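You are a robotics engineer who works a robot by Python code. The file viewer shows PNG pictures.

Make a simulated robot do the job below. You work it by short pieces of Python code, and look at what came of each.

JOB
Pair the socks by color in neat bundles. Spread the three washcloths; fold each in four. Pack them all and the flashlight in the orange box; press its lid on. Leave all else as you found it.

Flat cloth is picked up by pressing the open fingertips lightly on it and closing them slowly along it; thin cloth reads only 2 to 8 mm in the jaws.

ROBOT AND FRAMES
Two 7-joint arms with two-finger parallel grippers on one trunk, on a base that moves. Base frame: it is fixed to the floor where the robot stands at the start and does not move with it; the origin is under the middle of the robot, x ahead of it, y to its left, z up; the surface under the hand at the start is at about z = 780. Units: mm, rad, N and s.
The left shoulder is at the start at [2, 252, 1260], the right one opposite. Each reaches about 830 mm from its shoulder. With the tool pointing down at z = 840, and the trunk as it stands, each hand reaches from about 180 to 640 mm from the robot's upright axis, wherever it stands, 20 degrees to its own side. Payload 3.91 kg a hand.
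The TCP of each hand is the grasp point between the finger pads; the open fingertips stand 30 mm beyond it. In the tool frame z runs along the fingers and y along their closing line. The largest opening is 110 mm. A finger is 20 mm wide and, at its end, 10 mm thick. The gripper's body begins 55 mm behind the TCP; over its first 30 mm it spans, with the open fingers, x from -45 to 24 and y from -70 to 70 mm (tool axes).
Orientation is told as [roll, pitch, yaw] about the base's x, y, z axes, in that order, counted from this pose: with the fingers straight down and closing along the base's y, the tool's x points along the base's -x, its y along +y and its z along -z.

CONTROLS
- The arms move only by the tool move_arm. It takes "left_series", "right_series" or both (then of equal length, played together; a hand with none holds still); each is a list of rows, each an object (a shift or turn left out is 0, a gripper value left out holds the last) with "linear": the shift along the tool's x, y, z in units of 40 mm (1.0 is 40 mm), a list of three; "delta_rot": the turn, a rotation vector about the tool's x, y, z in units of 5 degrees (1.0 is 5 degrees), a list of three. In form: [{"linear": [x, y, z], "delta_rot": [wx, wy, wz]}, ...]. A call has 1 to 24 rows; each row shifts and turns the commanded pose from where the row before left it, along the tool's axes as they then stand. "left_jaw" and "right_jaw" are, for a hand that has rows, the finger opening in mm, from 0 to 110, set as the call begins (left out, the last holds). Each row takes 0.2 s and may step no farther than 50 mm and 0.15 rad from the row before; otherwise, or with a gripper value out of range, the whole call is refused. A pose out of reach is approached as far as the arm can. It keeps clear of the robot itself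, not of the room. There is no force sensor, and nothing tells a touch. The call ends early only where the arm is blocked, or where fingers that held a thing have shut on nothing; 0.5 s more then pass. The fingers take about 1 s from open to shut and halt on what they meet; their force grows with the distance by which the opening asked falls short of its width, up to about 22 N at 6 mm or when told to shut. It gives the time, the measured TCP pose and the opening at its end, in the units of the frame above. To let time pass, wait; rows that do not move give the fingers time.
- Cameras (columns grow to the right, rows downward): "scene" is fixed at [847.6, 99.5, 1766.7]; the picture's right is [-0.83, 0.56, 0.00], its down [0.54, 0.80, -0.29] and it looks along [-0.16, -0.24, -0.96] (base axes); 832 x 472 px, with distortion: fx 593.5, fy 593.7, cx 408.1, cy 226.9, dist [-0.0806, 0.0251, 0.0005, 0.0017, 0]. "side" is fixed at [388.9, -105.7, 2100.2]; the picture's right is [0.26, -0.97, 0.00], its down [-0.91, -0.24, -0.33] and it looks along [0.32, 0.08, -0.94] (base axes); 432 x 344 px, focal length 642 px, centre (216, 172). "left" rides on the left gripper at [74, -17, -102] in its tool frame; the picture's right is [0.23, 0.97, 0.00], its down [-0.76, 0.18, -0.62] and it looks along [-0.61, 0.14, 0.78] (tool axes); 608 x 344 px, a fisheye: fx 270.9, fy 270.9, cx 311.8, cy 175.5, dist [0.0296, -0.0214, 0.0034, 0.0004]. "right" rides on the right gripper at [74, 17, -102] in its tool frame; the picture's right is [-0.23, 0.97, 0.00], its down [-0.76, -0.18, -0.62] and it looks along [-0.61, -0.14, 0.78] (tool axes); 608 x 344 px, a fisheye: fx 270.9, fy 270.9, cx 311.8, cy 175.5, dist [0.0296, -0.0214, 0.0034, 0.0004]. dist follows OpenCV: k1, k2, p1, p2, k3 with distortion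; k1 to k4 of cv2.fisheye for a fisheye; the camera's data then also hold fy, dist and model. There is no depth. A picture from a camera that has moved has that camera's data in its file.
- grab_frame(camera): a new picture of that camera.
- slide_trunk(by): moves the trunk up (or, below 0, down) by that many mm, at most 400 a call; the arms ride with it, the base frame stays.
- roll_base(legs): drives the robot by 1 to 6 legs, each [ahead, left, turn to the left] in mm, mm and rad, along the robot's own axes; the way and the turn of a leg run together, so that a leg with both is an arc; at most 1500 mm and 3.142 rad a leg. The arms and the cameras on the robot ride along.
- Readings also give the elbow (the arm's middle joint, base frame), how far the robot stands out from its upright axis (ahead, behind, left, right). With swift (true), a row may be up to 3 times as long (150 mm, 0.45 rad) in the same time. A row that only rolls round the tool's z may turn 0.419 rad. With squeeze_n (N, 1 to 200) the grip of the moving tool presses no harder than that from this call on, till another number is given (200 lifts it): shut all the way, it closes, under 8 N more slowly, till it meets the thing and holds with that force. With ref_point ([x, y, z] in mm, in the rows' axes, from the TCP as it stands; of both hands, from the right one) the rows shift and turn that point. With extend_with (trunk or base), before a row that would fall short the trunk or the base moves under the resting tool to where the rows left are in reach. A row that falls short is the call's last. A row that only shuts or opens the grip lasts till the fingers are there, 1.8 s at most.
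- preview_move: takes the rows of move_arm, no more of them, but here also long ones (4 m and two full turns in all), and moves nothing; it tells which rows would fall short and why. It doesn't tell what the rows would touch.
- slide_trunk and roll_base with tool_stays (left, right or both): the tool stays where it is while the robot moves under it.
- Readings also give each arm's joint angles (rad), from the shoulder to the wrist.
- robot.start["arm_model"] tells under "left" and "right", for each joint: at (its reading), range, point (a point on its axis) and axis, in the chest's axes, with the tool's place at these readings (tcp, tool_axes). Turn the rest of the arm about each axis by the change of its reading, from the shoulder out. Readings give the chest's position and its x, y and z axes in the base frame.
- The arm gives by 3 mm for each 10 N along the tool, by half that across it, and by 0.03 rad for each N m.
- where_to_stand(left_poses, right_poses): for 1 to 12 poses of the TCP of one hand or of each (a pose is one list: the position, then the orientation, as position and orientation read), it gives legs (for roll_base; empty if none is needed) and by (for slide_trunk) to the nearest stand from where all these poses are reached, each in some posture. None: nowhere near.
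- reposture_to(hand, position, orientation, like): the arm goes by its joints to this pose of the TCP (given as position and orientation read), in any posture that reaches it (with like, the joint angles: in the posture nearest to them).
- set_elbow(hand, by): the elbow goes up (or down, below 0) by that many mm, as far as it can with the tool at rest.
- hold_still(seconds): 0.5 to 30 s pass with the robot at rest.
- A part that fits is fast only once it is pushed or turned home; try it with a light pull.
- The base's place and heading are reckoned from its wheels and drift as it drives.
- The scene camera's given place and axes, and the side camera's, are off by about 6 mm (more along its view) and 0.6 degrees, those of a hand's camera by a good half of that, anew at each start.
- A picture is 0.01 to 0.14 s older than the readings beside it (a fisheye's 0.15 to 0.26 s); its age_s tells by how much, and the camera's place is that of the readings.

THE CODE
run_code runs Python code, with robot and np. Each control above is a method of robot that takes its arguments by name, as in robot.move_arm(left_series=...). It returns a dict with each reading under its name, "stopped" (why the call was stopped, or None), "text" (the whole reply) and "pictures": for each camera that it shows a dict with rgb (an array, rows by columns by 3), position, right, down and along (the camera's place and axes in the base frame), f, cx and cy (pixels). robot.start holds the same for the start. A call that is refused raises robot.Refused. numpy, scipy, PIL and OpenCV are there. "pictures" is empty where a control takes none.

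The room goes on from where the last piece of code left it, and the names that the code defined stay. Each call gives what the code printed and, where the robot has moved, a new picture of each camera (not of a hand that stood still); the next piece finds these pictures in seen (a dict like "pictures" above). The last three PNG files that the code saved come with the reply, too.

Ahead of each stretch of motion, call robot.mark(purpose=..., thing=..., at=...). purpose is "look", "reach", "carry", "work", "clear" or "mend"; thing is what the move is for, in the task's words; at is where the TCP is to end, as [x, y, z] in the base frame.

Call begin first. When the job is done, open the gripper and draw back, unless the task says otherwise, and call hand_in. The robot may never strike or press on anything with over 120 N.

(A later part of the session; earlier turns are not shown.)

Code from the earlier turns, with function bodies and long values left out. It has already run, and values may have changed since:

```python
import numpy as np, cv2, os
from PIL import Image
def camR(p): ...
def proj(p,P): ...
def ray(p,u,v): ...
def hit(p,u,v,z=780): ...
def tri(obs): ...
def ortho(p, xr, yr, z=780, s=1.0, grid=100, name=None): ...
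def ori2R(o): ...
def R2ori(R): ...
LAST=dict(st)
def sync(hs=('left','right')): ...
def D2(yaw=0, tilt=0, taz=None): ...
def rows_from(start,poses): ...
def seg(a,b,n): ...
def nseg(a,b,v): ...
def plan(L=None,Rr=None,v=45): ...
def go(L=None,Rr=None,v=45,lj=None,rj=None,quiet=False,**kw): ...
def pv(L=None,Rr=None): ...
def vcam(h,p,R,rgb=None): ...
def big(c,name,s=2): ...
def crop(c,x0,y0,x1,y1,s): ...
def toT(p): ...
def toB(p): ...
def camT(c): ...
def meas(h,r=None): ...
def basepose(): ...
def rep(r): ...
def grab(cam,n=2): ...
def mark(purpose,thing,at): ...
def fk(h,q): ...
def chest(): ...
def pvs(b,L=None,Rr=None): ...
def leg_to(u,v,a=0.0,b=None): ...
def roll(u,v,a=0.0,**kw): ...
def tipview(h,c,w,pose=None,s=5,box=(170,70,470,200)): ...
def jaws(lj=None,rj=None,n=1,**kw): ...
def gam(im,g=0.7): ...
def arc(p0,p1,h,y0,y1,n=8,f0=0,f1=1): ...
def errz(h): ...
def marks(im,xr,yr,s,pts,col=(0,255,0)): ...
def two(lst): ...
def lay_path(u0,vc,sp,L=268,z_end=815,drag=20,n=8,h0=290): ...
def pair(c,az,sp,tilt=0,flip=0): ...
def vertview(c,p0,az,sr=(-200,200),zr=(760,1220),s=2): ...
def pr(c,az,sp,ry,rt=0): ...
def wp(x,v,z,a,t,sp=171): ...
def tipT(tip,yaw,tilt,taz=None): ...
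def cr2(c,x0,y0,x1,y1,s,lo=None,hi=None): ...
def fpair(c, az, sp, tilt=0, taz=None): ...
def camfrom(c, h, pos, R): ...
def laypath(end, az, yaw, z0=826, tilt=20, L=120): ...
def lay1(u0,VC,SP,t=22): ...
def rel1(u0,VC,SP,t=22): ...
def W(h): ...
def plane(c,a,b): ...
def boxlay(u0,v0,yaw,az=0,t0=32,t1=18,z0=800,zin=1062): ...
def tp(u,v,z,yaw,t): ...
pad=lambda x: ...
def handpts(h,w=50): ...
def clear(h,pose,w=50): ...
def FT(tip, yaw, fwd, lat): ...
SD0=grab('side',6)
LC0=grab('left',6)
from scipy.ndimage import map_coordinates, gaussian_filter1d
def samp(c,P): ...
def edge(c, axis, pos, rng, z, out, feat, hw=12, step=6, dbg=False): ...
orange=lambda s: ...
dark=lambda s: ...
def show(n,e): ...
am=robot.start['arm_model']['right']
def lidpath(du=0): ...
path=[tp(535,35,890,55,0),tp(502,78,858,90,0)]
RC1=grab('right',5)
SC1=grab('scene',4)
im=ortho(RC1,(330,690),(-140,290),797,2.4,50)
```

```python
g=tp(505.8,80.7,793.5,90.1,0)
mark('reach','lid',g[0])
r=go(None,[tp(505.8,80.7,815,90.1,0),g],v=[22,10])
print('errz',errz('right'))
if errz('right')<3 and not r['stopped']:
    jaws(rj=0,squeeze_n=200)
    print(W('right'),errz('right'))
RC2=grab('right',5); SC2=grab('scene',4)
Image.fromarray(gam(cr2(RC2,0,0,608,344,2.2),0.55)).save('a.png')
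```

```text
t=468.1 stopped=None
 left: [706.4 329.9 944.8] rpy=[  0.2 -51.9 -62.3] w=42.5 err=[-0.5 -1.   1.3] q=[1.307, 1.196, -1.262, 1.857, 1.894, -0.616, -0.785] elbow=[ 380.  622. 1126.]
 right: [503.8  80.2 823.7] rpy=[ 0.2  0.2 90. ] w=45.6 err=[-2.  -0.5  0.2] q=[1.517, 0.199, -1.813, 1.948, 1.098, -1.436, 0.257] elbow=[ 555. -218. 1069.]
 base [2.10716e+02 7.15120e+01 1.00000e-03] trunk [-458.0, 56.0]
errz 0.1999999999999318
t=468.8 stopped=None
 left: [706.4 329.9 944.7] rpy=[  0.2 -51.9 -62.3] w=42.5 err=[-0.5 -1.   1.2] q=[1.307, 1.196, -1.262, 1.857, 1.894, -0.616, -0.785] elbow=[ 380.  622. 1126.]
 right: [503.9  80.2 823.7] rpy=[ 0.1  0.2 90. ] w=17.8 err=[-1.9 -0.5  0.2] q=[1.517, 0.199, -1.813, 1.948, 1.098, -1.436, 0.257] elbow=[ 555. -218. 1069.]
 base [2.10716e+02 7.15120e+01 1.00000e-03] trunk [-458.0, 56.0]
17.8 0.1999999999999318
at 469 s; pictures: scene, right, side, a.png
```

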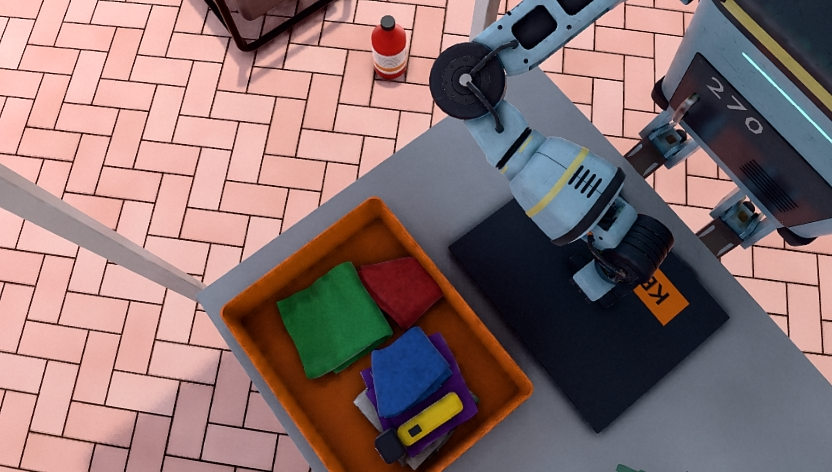

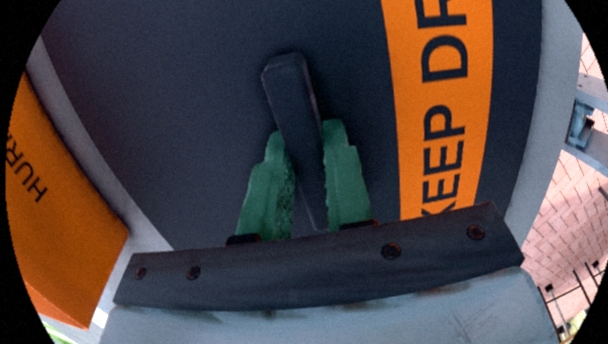

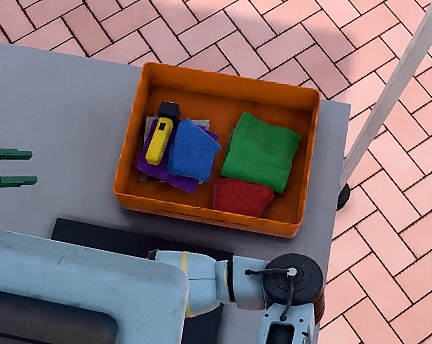

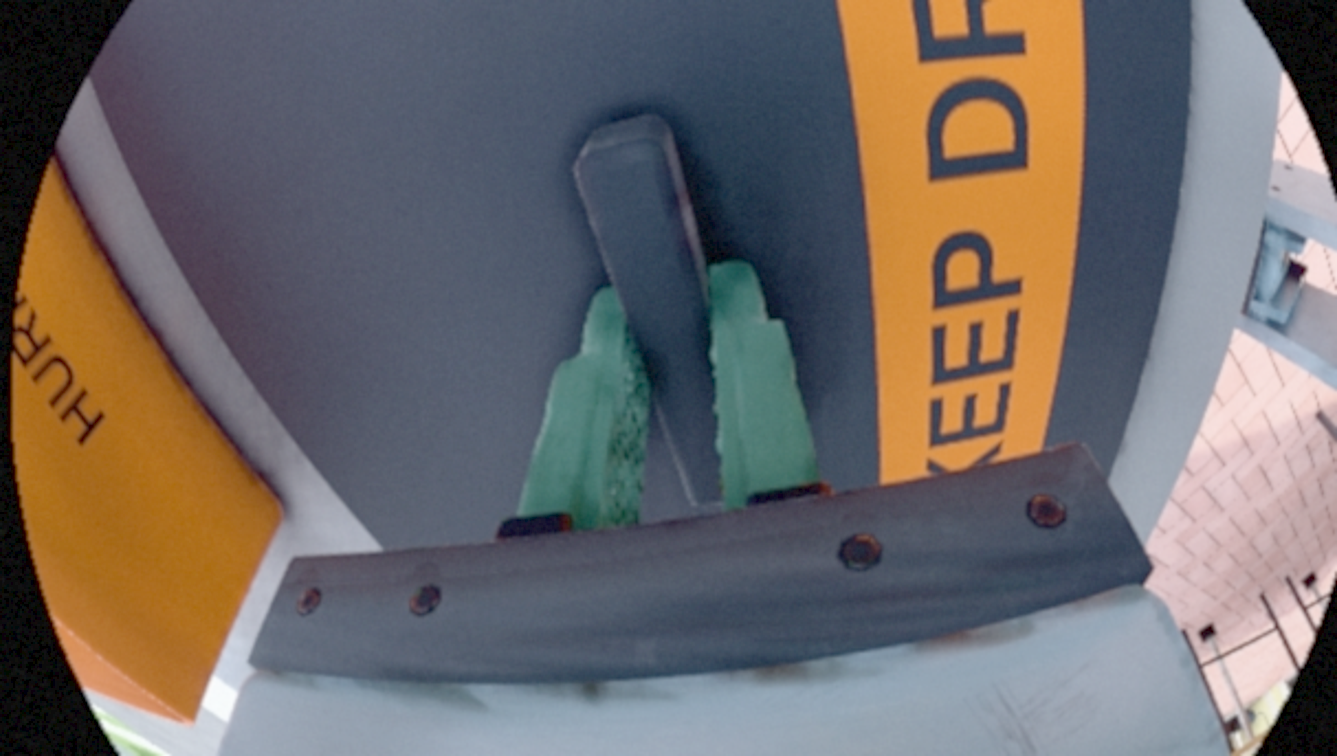

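```python
blue_dark=lambda s:-(s@np.array([.3,.59,.11]))
for nm,c in (('RC1',RC1),('RC2',RC2)):
    for z in (788,792,796):
        a=edge(c,0,357,(30,130),z,-1,dark,hw=14); b=edge(c,0,653,(30,130),z,1,dark,hw=14)
        print(nm,z,a['pos'],b['pos'],'w',round(b['pos']-a['pos'],1),'c',round((a['pos']+b['pos'])/2,1),a['ang'],b['ang'],a['sd'],b['sd'])
def lidscene(c,z,cu,cv,hw=8,rn=(-180,180),rf=(-180,180),rr=(-140,140),rl=(-140,140)):
    o={}
    o['near']=edge(c,0,cu-151,(cv+rn[0],cv+rn[1]),z,-1,dark,hw=hw); o['far']=edge(c,0,cu+151,(cv+rf[0],cv+rf[1]),z,1,dark,hw=hw)
    o['right']=edge(c,1,cv-190,(cu+rr[0],cu+rr[1]),z,-1,dark,hw=hw); o['left']=edge(c,1,cv+190,(cu+rl[0],cu+rl[1]),z,1,dark,hw=hw)
    for k,e in o.items():
        if e is not None:
            e['pos']=round(np.polyval(e['p'],(cv if k in('near','far') else cu)-e['at']),1); e['at']='c'
        show(' '+k,e)
    return o
print('scene'); lidscene(SC2,795,496,80,rn=(60,180),rr=(40,140))
print('scene before'); lidscene(SC1,795,496,80,rn=(60,180),rr=(40,140));
LC2=grab('left',6); im=gam(cr2(LC2,20,0,260,110,6),0.5)[::-1,::-1]; Image.fromarray(im).save('a.png')
```

```text
RC1 788 352.8 659.7 w 306.9 c 506.2 -1.19 0.67 0.92 0.13
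RC1 792 355.2 656.2 w 301.0 c 505.7 -1.13 0.7 0.94 0.15
RC1 796 357.7 652.7 w 295.0 c 505.2 -1.23 0.7 0.93 0.18
RC2 788 351.0 659.0 w 308.0 c 505.0 0.19 0.79 0.14 0.08
RC2 792 354.9 653.9 w 299.0 c 504.4 0.19 0.79 0.15 0.08
RC2 796 358.8 648.8 w 290.0 c 503.8 0.27 0.77 0.14 0.09
scene
 near {'pos': np.float64(335.0), 'at': 'c', 'ang': np.float64(-3.42), 'n': 21, 'sd': np.float64(1.32)}
 far {'pos': np.float64(651.8), 'at': 'c', 'ang': np.float64(0.05), 'n': 53, 'sd': np.float64(0.34)}
 right {'pos': np.float64(-111.4), 'at': 'c', 'ang': np.float64(-0.05), 'n': 17, 'sd': np.float64(0.11)}
 left {'pos': np.float64(270.4), 'at': 'c', 'ang': np.float64(-0.04), 'n': 42, 'sd': np.float64(0.21)}
scene before
 near {'pos': np.float64(335.9), 'at': 'c', 'ang': np.float64(-3.14), 'n': 21, 'sd': np.float64(1.55)}
 far {'pos': np.float64(651.9), 'at': 'c', 'ang': np.float64(0.09), 'n': 49, 'sd': np.float64(0.35)}
 right {'pos': np.float64(-111.3), 'at': 'c', 'ang': np.float64(0.03), 'n': 17, 'sd': np.float64(0.18)}
 left {'pos': np.float64(270.4), 'at': 'c', 'ang': np.float64(0.13), 'n': 45, 'sd': np.float64(0.26)}
at 469 s; pictures: a.png
```

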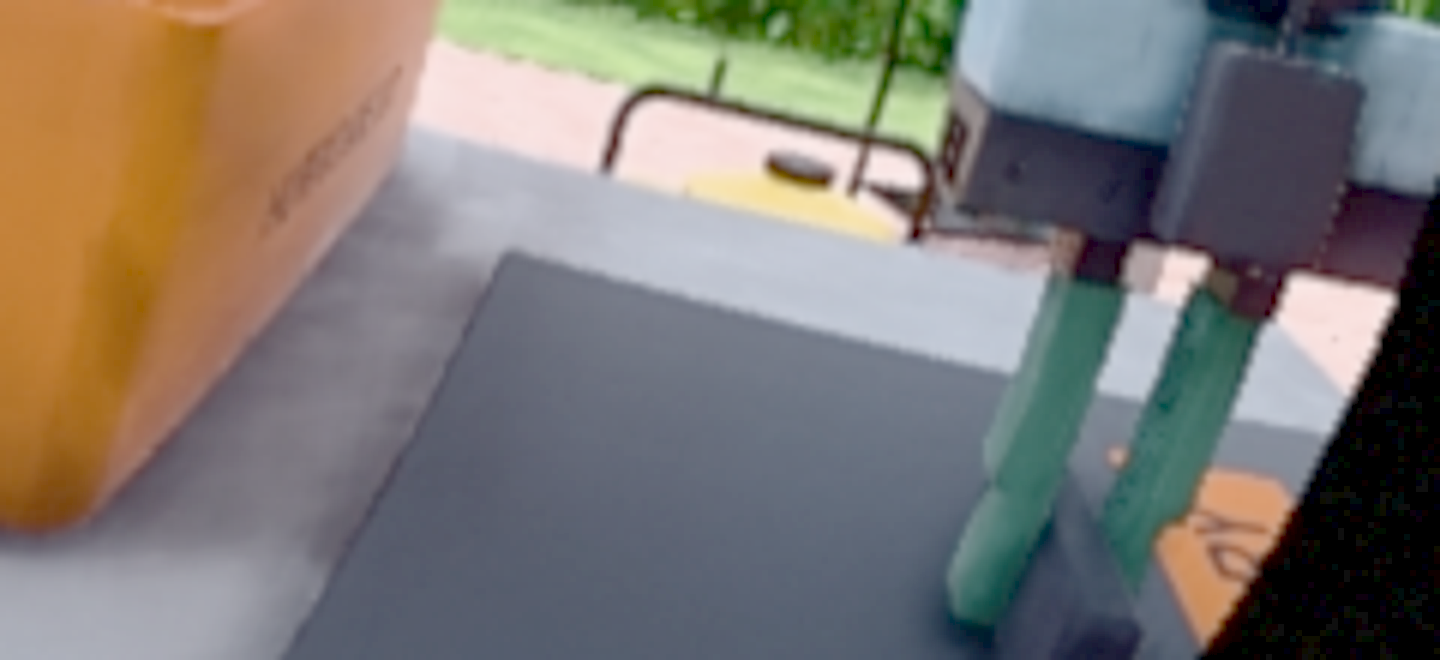

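```python
print(LAST['chest axes'])
for z in (900,950,1000,1050,1100): print(z,hit(SC2,658,95,z).round(),hit(SC2,790,240,z).round())
path=[tp(509,80.7,815,90.1,0),tp(522,78,880,90.1,0),tp(534,74,932,90.2,0),tp(590,56,950,90.4,0),tp(820,-26,950,91,0),tp(857,-37,938,91.1,0)]
r=pv(None,path)
```

```text
[[0.9427, 0.0527, -0.3294], [-0.0558, 0.9984, 0.0], [0.3289, 0.0184, 0.9442]]
900 [227. -86. 900.] [235. 222. 900.]
950 [263. -78. 950.] [271. 212. 950.]
1000 [ 300.  -70. 1000.] [ 307.  202. 1000.]
1050 [ 336.  -62. 1050.] [ 342.  192. 1050.]
1100 [ 372.  -54. 1100.] [ 378.  182. 1100.]
every row is in reach
at 469 s; pictures: scene, side
```

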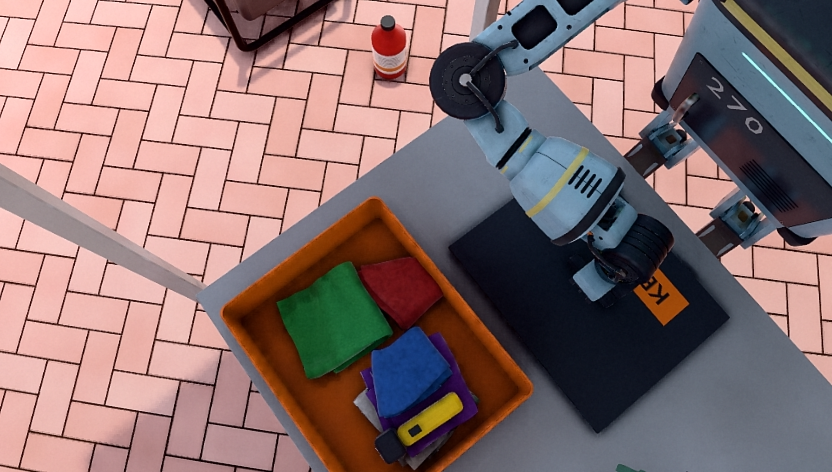

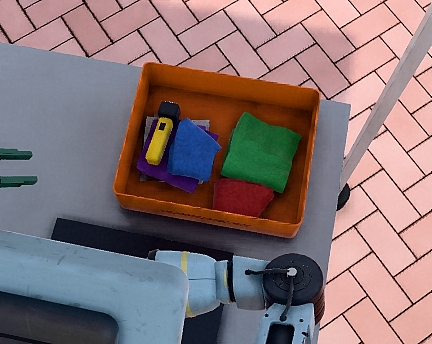

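```python
mark('carry','lid',path[-1][0])
r=go(None,path[:3],v=[14,26,26])
print(W('right'),errz('right'))
RC3=grab('right',5); LC3=grab('left',6); SC3=grab('scene',4)
im=gam(cr2(LC3,0,0,450,220,3.4),0.55)[::-1,::-1]; Image.fromarray(im).save('a.png')
d=np.abs(RC3['rgb'].astype(int)-RC2['rgb']).clip(0,60)*4; Image.fromarray(d.astype(np.uint8)).resize((1216,688)).save('b.png')
```

```text
t=470.9 stopped=None
 left: [706.4 329.8 944.3] rpy=[  0.1 -51.9 -62.2] w=42.5 err=[-0.5 -1.1  0.8] q=[1.307, 1.196, -1.262, 1.859, 1.894, -0.616, -0.784] elbow=[ 380.  622. 1125.]
 right: [531.9  73.8 962.9] rpy=[ 0.1  0.2 90.5] w=17.5 err=[-2.1 -0.2  0.9] q=[1.749, 0.239, -1.581, 2.056, 1.414, -1.602, 0.236] elbow=[ 578. -231. 1149.]
 base [2.10716e+02 7.15120e+01 1.00000e-03] trunk [-458.0, 56.0]
17.5 0.8999999999998636
at 471 s; pictures: scene, right, side, a.png, b.png
```

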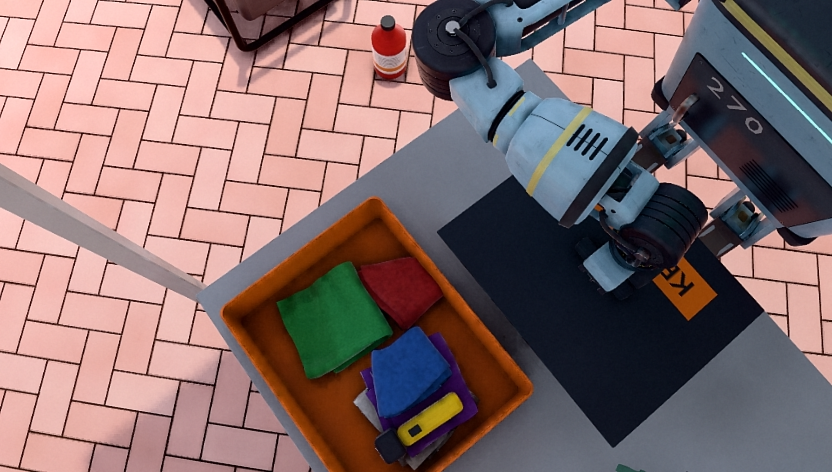

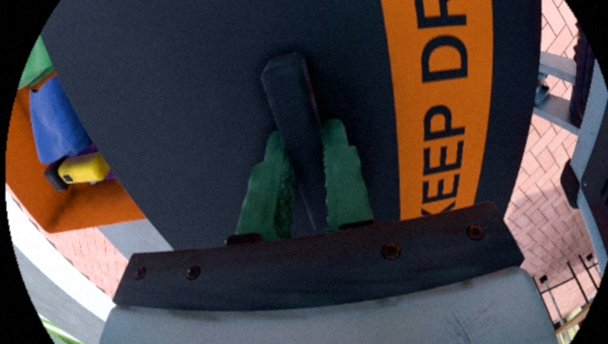

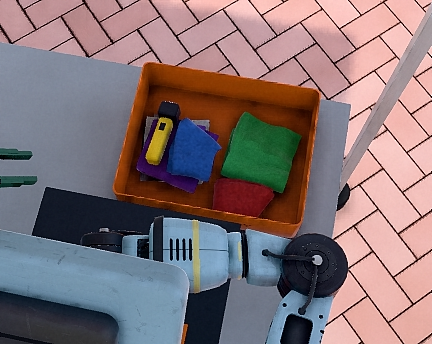

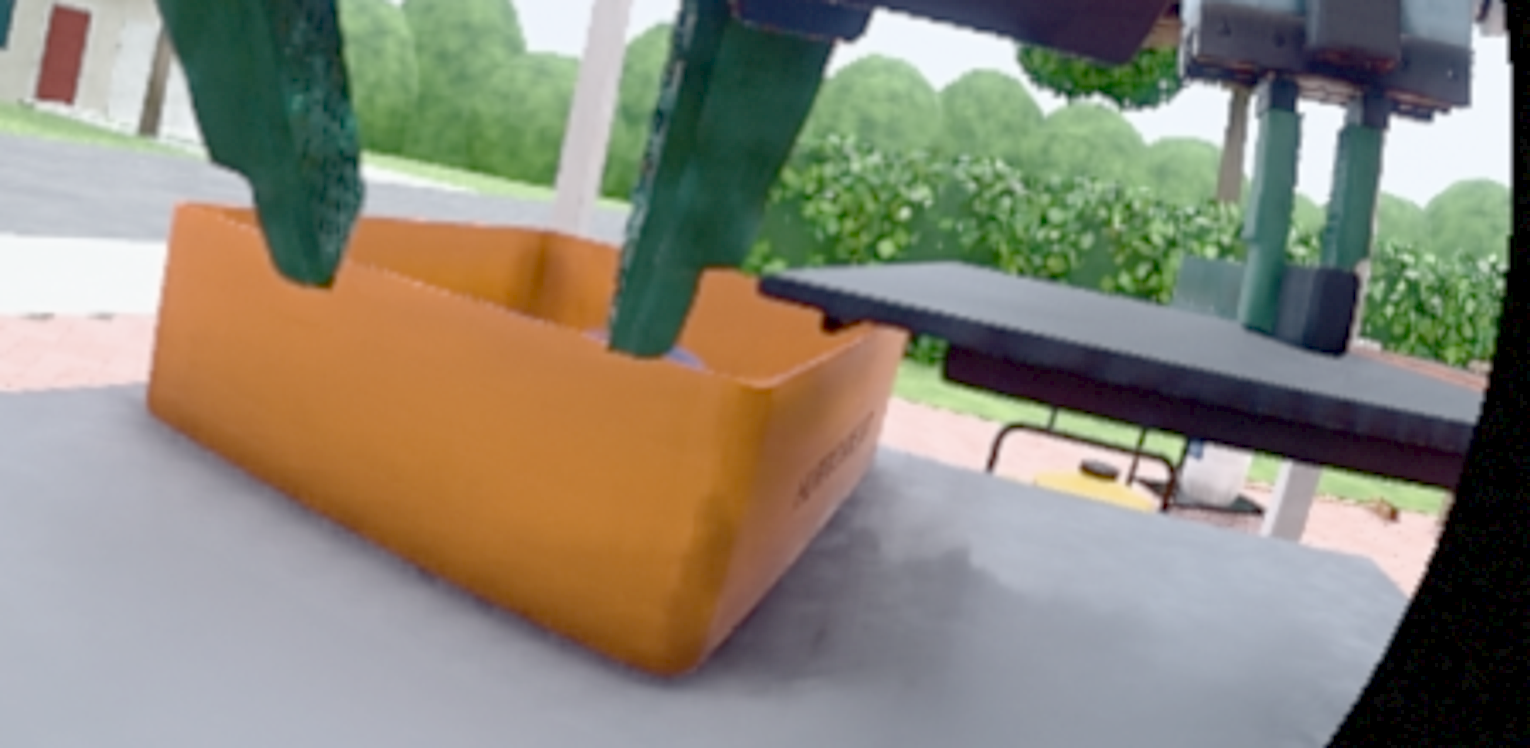

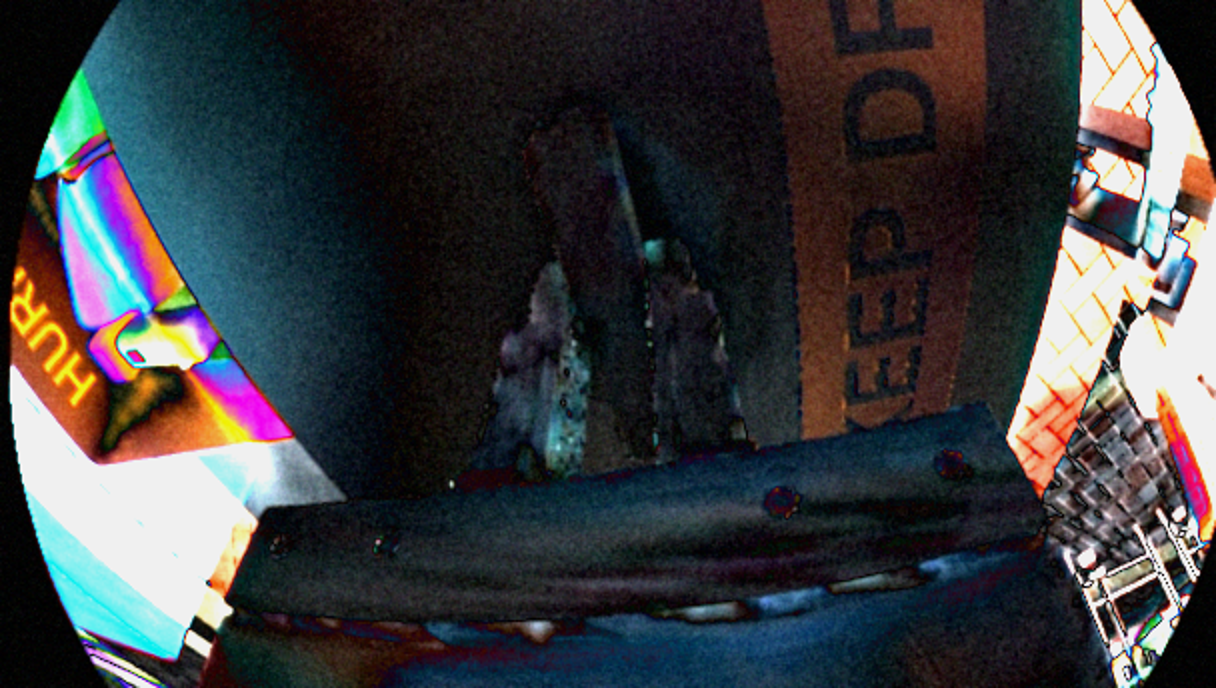

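```python
print('held, scene'); o3=lidscene(SC3,934,524,73,rn=(100,180),rr=(50,140))
path2=[tp(590,56,946,90.4,0),tp(810,-23,946,90.9,0),tp(856.5,-37,932,91.0,0)]
r=go(None,path2,v=[30,38,20])
print(W('right'),errz('right'))
RC4=grab('right',5); LC4=grab('left',8); SC4=grab('scene',6); SD4=grab('side',6)
im=gam(cr2(LC4,140,60,450,200,4.8),0.55)[::-1,::-1]; Image.fromarray(im).save('a.png')
```

```text
held, scene
 near {'pos': np.float64(370.4), 'at': 'c', 'ang': np.float64(0.4), 'n': 13, 'sd': np.float64(0.14)}
 far {'pos': np.float64(672.5), 'at': 'c', 'ang': np.float64(0.43), 'n': 54, 'sd': np.float64(0.16)}
 right {'pos': np.float64(-117.4), 'at': 'c', 'ang': np.float64(0.35), 'n': 16, 'sd': np.float64(0.05)}
 left {'pos': np.float64(264.1), 'at': 'c', 'ang': np.float64(0.35), 'n': 47, 'sd': np.float64(0.08)}
t=474.1 stopped=None
 left: [706.5 329.7 944.9] rpy=[  0.2 -51.9 -62.3] w=42.5 err=[-0.4 -1.2  1.4] q=[1.309, 1.196, -1.262, 1.859, 1.892, -0.616, -0.784] elbow=[ 380.  622. 1125.]
 right: [855.1 -37.7 961.9] rpy=[-0.1  0.  91.2] w=17.5 err=[-1.4 -0.7 -0.1] q=[1.798, 0.099, -1.489, 0.696, 1.447, -1.532, -0.998] elbow=[ 583. -185. 1168.]
 base [2.1071e+02 7.1412e+01 1.0000e-03] trunk [-458.0, 56.0]
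17.5 -0.10000000000013642
at 474 s; pictures: scene, right, side, a.png
```

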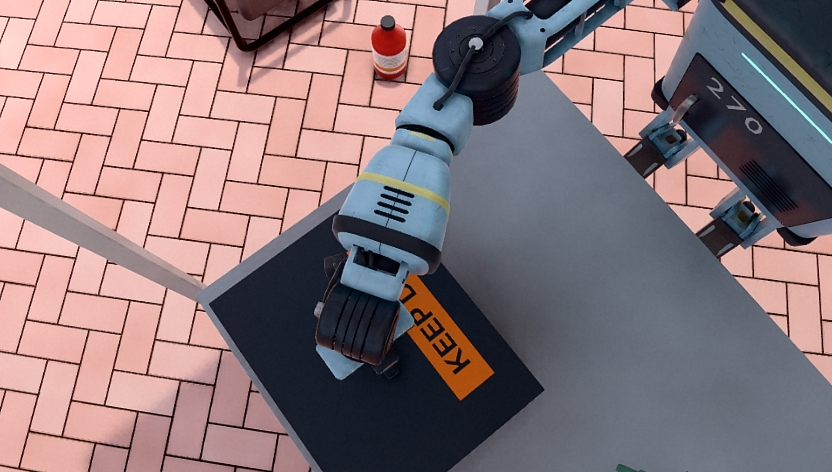

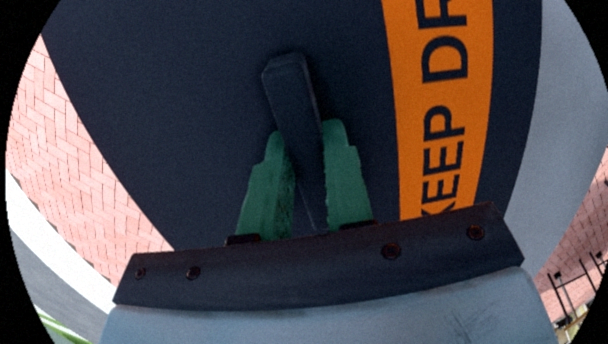

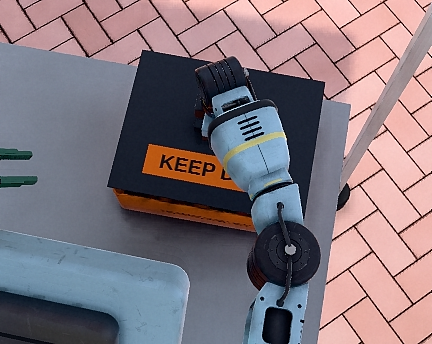

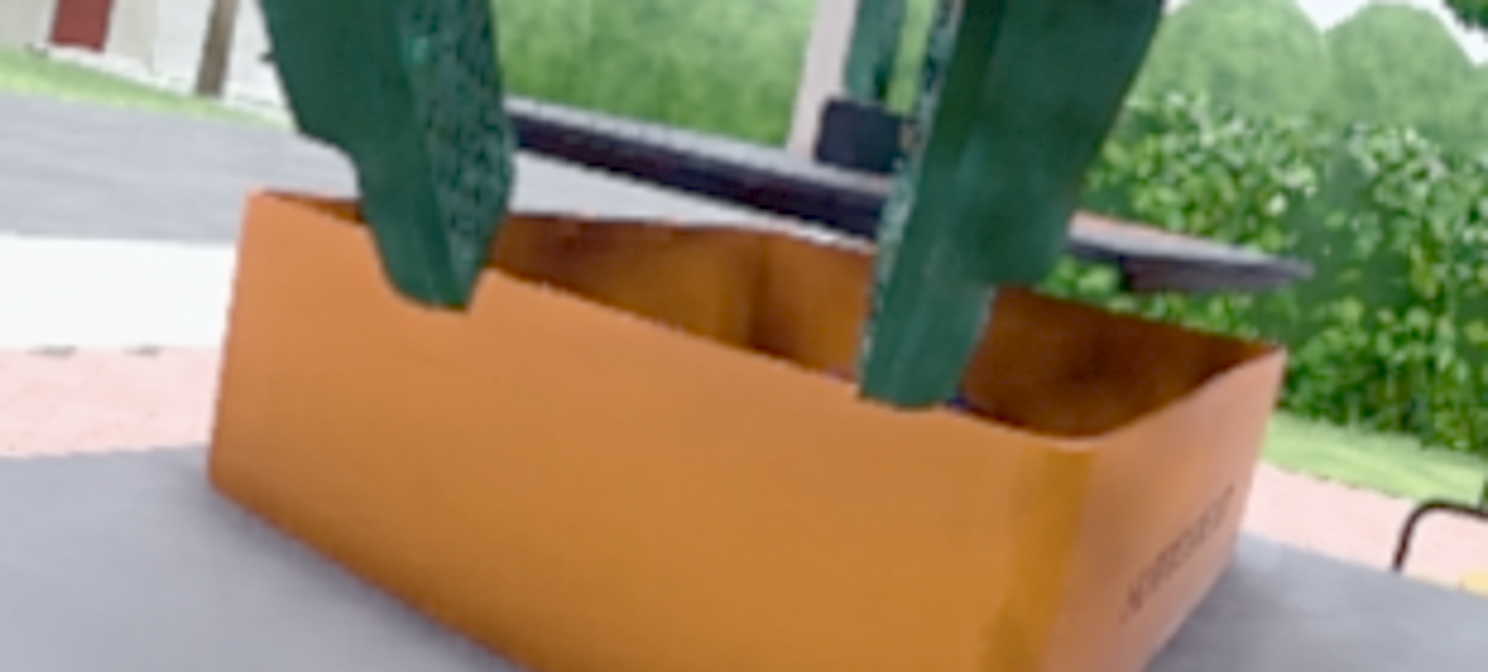

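```python
def zat(c,px,py,u,v):
    d=ray(c,px,py); o=np.asarray(c['position']); t=((np.array([u,v])-o[:2])@d[:2])/(d[:2]@d[:2]); return (o+t*d).round(1)
print('cam',LC4['position'].round())
print('NL bottom',hit(LC0,251.5,22,781).round(1))
b=hit(LC0,251.5,22,781); print('NL top',zat(LC0,226.5,106.5,b[0],b[1]))
print('FL bottom',hit(LC4,450-208/4.8,200-483/4.8,781).round(1)); print('FL top',zat(LC4,450-250/4.8,200-192/4.8,997,151),zat(LC4,450-208/4.8,200-483/4.8,997,151))
print('NR top',zat(LC4,450-1283/4.8,200-350/4.8,708,-222),'lid NR',zat(LC4,450-1310/4.8,200-266/4.8,705,-226))
print('FR top',zat(LC4,450-765/4.8,200-230/4.8,1000,-218))
for z in (933,):
    print('scene',z); o4=lidscene(SC4,z,846,-38,rn=(0,180),rr=(0,140),rl=(-140,10),rf=(-180,60))
    print('side',z); o4s=lidscene(SD4,z,858,-36,rn=(130,185),rr=(-110,140),rf=(-180,180))
Image.fromarray(gam(cr2(SD4,95,40,335,250,5),0.7)).save('a.png')
```

```text
cam [632. 433. 951.]
NL bottom [716.4 141.6 781. ]
NL top [713.4 140.8 890.6]
FL bottom [1022.9  144.8  781. ]
FL top [1002.6  158.5  897.6] [1003.1  159.3  789.6]
NR top [ 718.  -220.7  890.1] lid NR [ 713.4 -224.9  932.5]
FR top [1014.8 -209.2  894. ]
scene 933
 near {'pos': np.float64(695.4), 'at': 'c', 'ang': np.float64(0.65), 'n': 31, 'sd': np.float64(0.09)}
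 far {'pos': np.float64(997.1), 'at': 'c', 'ang': np.float64(0.42), 'n': 41, 'sd': np.float64(0.06)}
 right {'pos': np.float64(-229.9), 'at': 'c', 'ang': np.float64(0.39), 'n': 24, 'sd': np.float64(0.04)}
 left {'pos': np.float64(151.9), 'at': 'c', 'ang': np.float64(0.58), 'n': 24, 'sd': np.float64(0.11)}
side 933
 near {'pos': np.float64(684.7), 'at': 'c', 'ang': np.float64(-7.45), 'n': 10, 'sd': np.float64(2.01)}
 far {'pos': np.float64(1014.4), 'at': 'c', 'ang': np.float64(0.27), 'n': 52, 'sd': np.float64(0.26)}
 right {'pos': np.float64(-225.1), 'at': 'c', 'ang': np.float64(0.53), 'n': 41, 'sd': np.float64(0.2)}
 left {'pos': np.float64(155.2), 'at': 'c', 'ang': np.float64(0.82), 'n': 46, 'sd': np.float64(0.16)}
at 474 s; pictures: a.png
```

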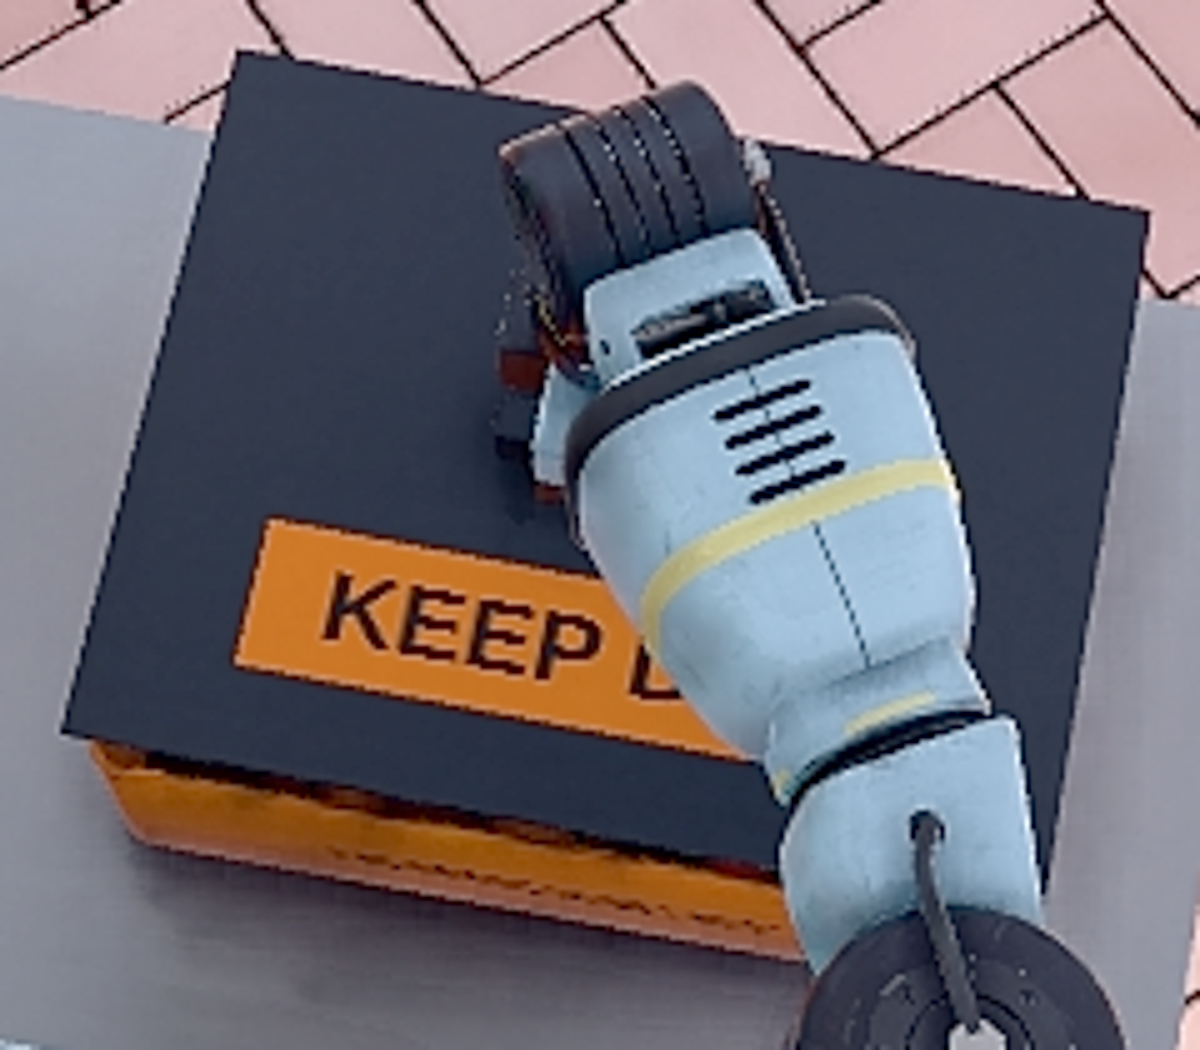

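```python
p=tp(857.6,-37.2,909,91.6,0)
mark('carry','lid',p[0])
r=go(None,[p],v=10)
def look_lid():
    global LCn,SCn,SDn
    LCn=grab('left',8); SCn=grab('scene',6); SDn=grab('side',6)
    z=meas('right')[0][2]-30+1.1
    print('lid z',z)
    print('scene'); o=lidscene(SCn,z,847,-39,hw=6,rn=(0,180),rr=(0,140),rl=(-140,10),rf=(-180,60))
    print('  centre',(o['near']['pos']+o['far']['pos'])/2,(o['left']['pos']+o['right']['pos'])/2)
    print('side'); o=lidscene(SDn,z,864,-35,hw=6,rn=(130,185),rr=(-110,140),rf=(-180,180))
    im=gam(cr2(LCn,160,60,430,190,5.6),0.55)[::-1,::-1]; Image.fromarray(im).save('a.png')
look_lid()
print('box at 890')
for nm,c,nu in (('scene',SC3,(697,998,-230,152)),('scene',SC1,(697,998,-230,152)),('side',SD0,(714,1015,-226,155))):
    e=[edge(c,0,nu[0],(-190,110),890,-1,orange),edge(c,0,nu[1],(-190,110),890,1,orange),edge(c,1,nu[2],(730,965),890,-1,orange),edge(c,1,nu[3],(730,965),890,1,orange)]
    print(nm,[(x['pos'],x['ang']) for x in e])
```

```text
t=475.0 stopped=None
 left: [706.5 329.9 944.7] rpy=[  0.2 -51.9 -62.2] w=42.5 err=[-0.4 -1.   1.2] q=[1.309, 1.196, -1.262, 1.859, 1.892, -0.616, -0.784] elbow=[ 380.  622. 1125.]
 right: [855.6 -37.3 939.1] rpy=[ 0.   0.  91.7] w=17.5 err=[-2.  -0.1  0.1] q=[1.763, 0.084, -1.491, 0.661, 1.428, -1.497, -1.025] elbow=[ 583. -179. 1156.]
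 base [2.10716e+02 7.15120e+01 1.00000e-03] trunk [-458.0, 56.0]
lid z 910.1999999999999
scene
 near {'pos': np.float64(696.0), 'at': 'c', 'ang': np.float64(1.51), 'n': 31, 'sd': np.float64(0.13)}
 far {'pos': np.float64(997.7), 'at': 'c', 'ang': np.float64(1.35), 'n': 41, 'sd': np.float64(0.06)}
 right {'pos': np.float64(-229.6), 'at': 'c', 'ang': np.float64(1.38), 'n': 24, 'sd': np.float64(0.06)}
 left {'pos': np.float64(152.3), 'at': 'c', 'ang': np.float64(1.54), 'n': 26, 'sd': np.float64(0.13)}
  centre 846.85 -38.64999999999999
side
 near {'pos': np.float64(708.7), 'at': 'c', 'ang': np.float64(0.12), 'n': 10, 'sd': np.float64(0.28)}
 far {'pos': np.float64(1015.1), 'at': 'c', 'ang': np.float64(1.14), 'n': 51, 'sd': np.float64(0.32)}
 right {'pos': np.float64(-224.7), 'at': 'c', 'ang': np.float64(1.41), 'n': 41, 'sd': np.float64(0.22)}
 left {'pos': np.float64(155.8), 'at': 'c', 'ang': np.float64(1.64), 'n': 47, 'sd': np.float64(0.18)}
box at 890
scene [(np.float64(697.0), np.float64(1.04)), (np.float64(998.5), np.float64(1.03)), (np.float64(-230.3), np.float64(1.15)), (np.float64(151.9), np.float64(1.15))]
scene [(np.float64(697.0), np.float64(1.06)), (np.float64(998.5), np.float64(1.03)), (np.float64(-230.3), np.float64(1.15)), (np.float64(151.9), np.float64(1.15))]
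side [(np.float64(708.4), np.float64(-0.2)), (np.float64(1015.2), np.float64(1.14)), (np.float64(-225.8), np.float64(1.0)), (np.float64(154.8), np.float64(1.11))]
at 475 s; pictures: scene, right, side, a.png
```

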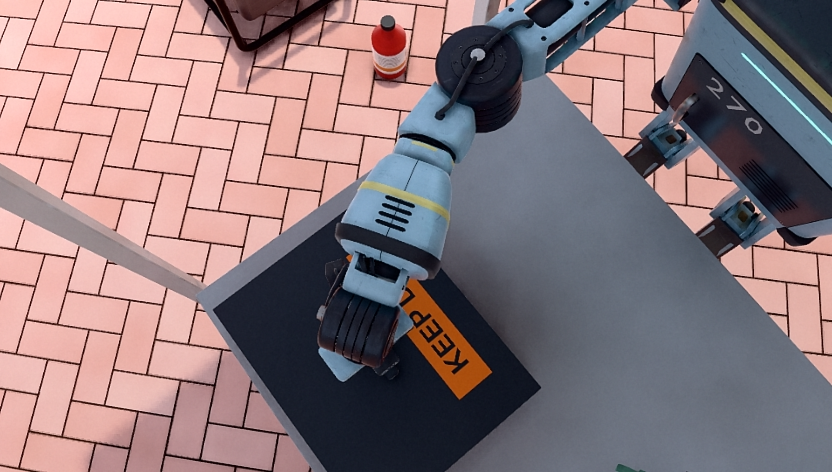

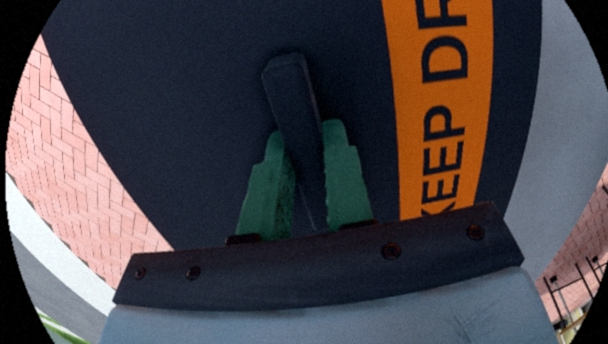

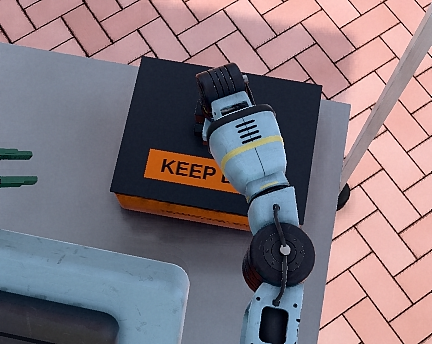

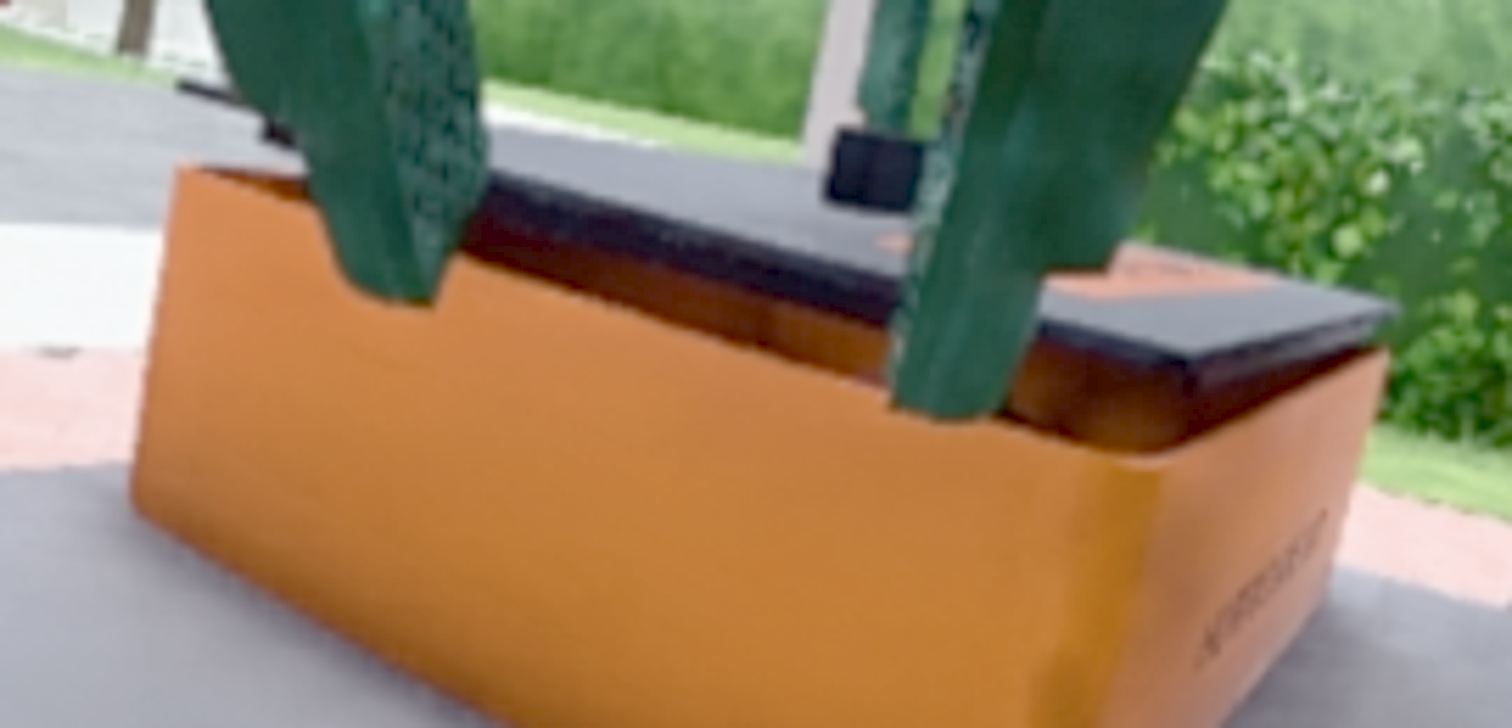

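```python
c=LCn
f=lambda X,Y:(430-X/5.6-0.5,190-Y/5.6-0.5)
def zr(X,Y,dist):
    d=ray(c,*f(X,Y)); o=np.asarray(c['position']); return (o+d*dist/np.hypot(d[0],d[1])).round(1)
o=np.asarray(c['position'])
D=lambda u,v:np.hypot(u-o[0],v-o[1])
print('FL',zr(180,82,D(1008,156)),zr(180,168,D(1004,157)))
print('NL',zr(1190,362,D(708,150)),zr(1150,463,D(712,146)))
print('NR',zr(1393,303,D(715,-230)),zr(1385,352,D(715,-220)))
def vprof(u,v,zs):
    P=np.array([[u,v,z] for z in zs],float); s,_=samp(c,P); return s
zs=np.arange(875,925,0.5)
for u in (725,745,800,830,860,990):
    v=151+(u-708)*0.019; s=vprof(u,v,zs); L=s@[.3,.59,.11]; g=gaussian_filter1d(L,1.5,order=1)
    print(u,v,'rim',zs[np.argmin(g[:50])],'top',zs[50+np.argmax(g[50:])])
Image.fromarray(gam(cr2(LCn,370,140,420,190,16),0.6)[::-1,::-1]).save('a.png')
```

```text
FL [1009.3  157.7  921.9] [1003.7  156.6  896.5]
NL [705.  149.2 914.3] [709.5 145.3 892.7]
NR [ 718.6 -229.5  909.4] [ 716.5 -219.8  889.4]
725 151.323 rim 893.5 top 917.0
745 151.703 rim 892.5 top 900.0
800 152.748 rim 894.5 top 918.5
830 153.318 rim 895.0 top 919.0
860 153.888 rim 895.5 top 919.5
990 156.358 rim 897.0 top 923.0
at 475 s; pictures: a.png
```

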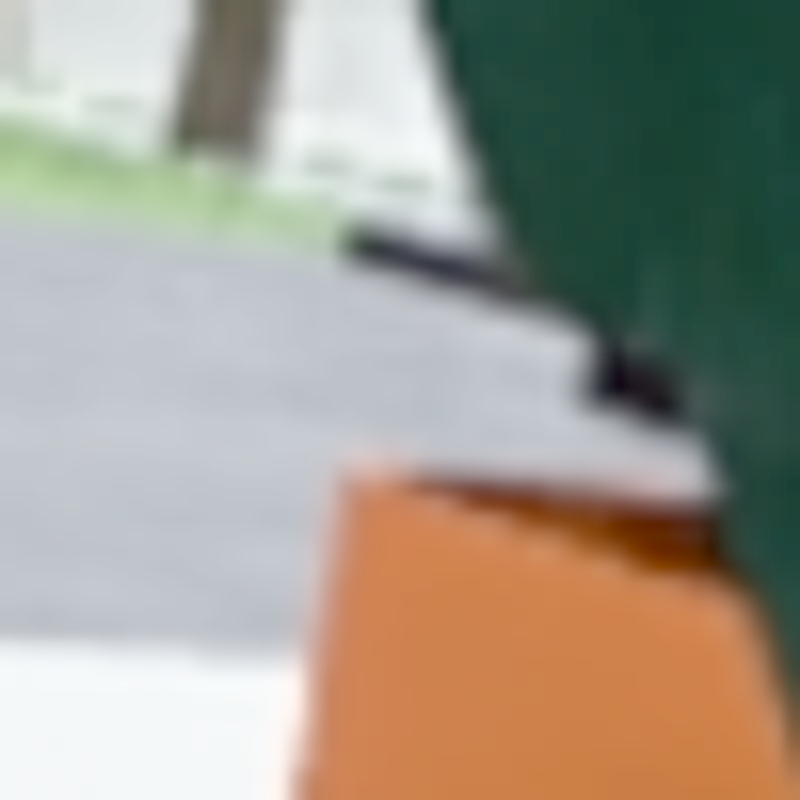

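```python
LP=lambda z:tipT([858.2,-37.9,z],91.3,0.63,208)
mark('work','lid',LP(892)[0])
r=go(None,[LP(904),LP(892)],v=[2.5,3])
print('errz',errz('right'),W('right'))
look_lid()
```

```text
t=476.9 stopped=None
 left: [705.9 330.1 944.7] rpy=[  0.2 -51.9 -62.3] w=42.5 err=[-1.  -0.7  1.2] q=[1.307, 1.196, -1.262, 1.857, 1.894, -0.616, -0.784] elbow=[ 380.  622. 1125.]
 right: [856.8 -37.7 924.1] rpy=[ 0.5  0.6 91.2] w=17.5 err=[-1.6  0.1  2.1] q=[1.742, 0.044, -1.492, 0.576, 1.415, -1.484, -1.059] elbow=[ 580. -165. 1149.]
 base [2.10716e+02 7.15120e+01 1.00000e-03] trunk [-458.0, 56.0]
errz 2.101813521536883 17.5
lid z 895.1999999999999
scene
 near {'pos': np.float64(697.2), 'at': 'c', 'ang': np.float64(0.91), 'n': 31, 'sd': np.float64(0.14)}
 far {'pos': np.float64(998.6), 'at': 'c', 'ang': np.float64(0.92), 'n': 41, 'sd': np.float64(0.07)}
 right {'pos': np.float64(-231.3), 'at': 'c', 'ang': np.float64(1.0), 'n': 24, 'sd': np.float64(0.05)}
 left {'pos': np.float64(150.9), 'at': 'c', 'ang': np.float64(0.96), 'n': 26, 'sd': np.float64(0.13)}
  centre 847.9000000000001 -40.2
side
 near {'pos': np.float64(713.7), 'at': 'c', 'ang': np.float64(0.81), 'n': 10, 'sd': np.float64(0.34)}
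 far {'pos': np.float64(1015.7), 'at': 'c', 'ang': np.float64(0.9), 'n': 50, 'sd': np.float64(0.38)}
 right {'pos': np.float64(-226.0), 'at': 'c', 'ang': np.float64(0.92), 'n': 42, 'sd': np.float64(0.23)}
 left {'pos': np.float64(154.1), 'at': 'c', 'ang': np.float64(0.98), 'n': 47, 'sd': np.float64(0.17)}
at 477 s; pictures: scene, right, side, a.png
```

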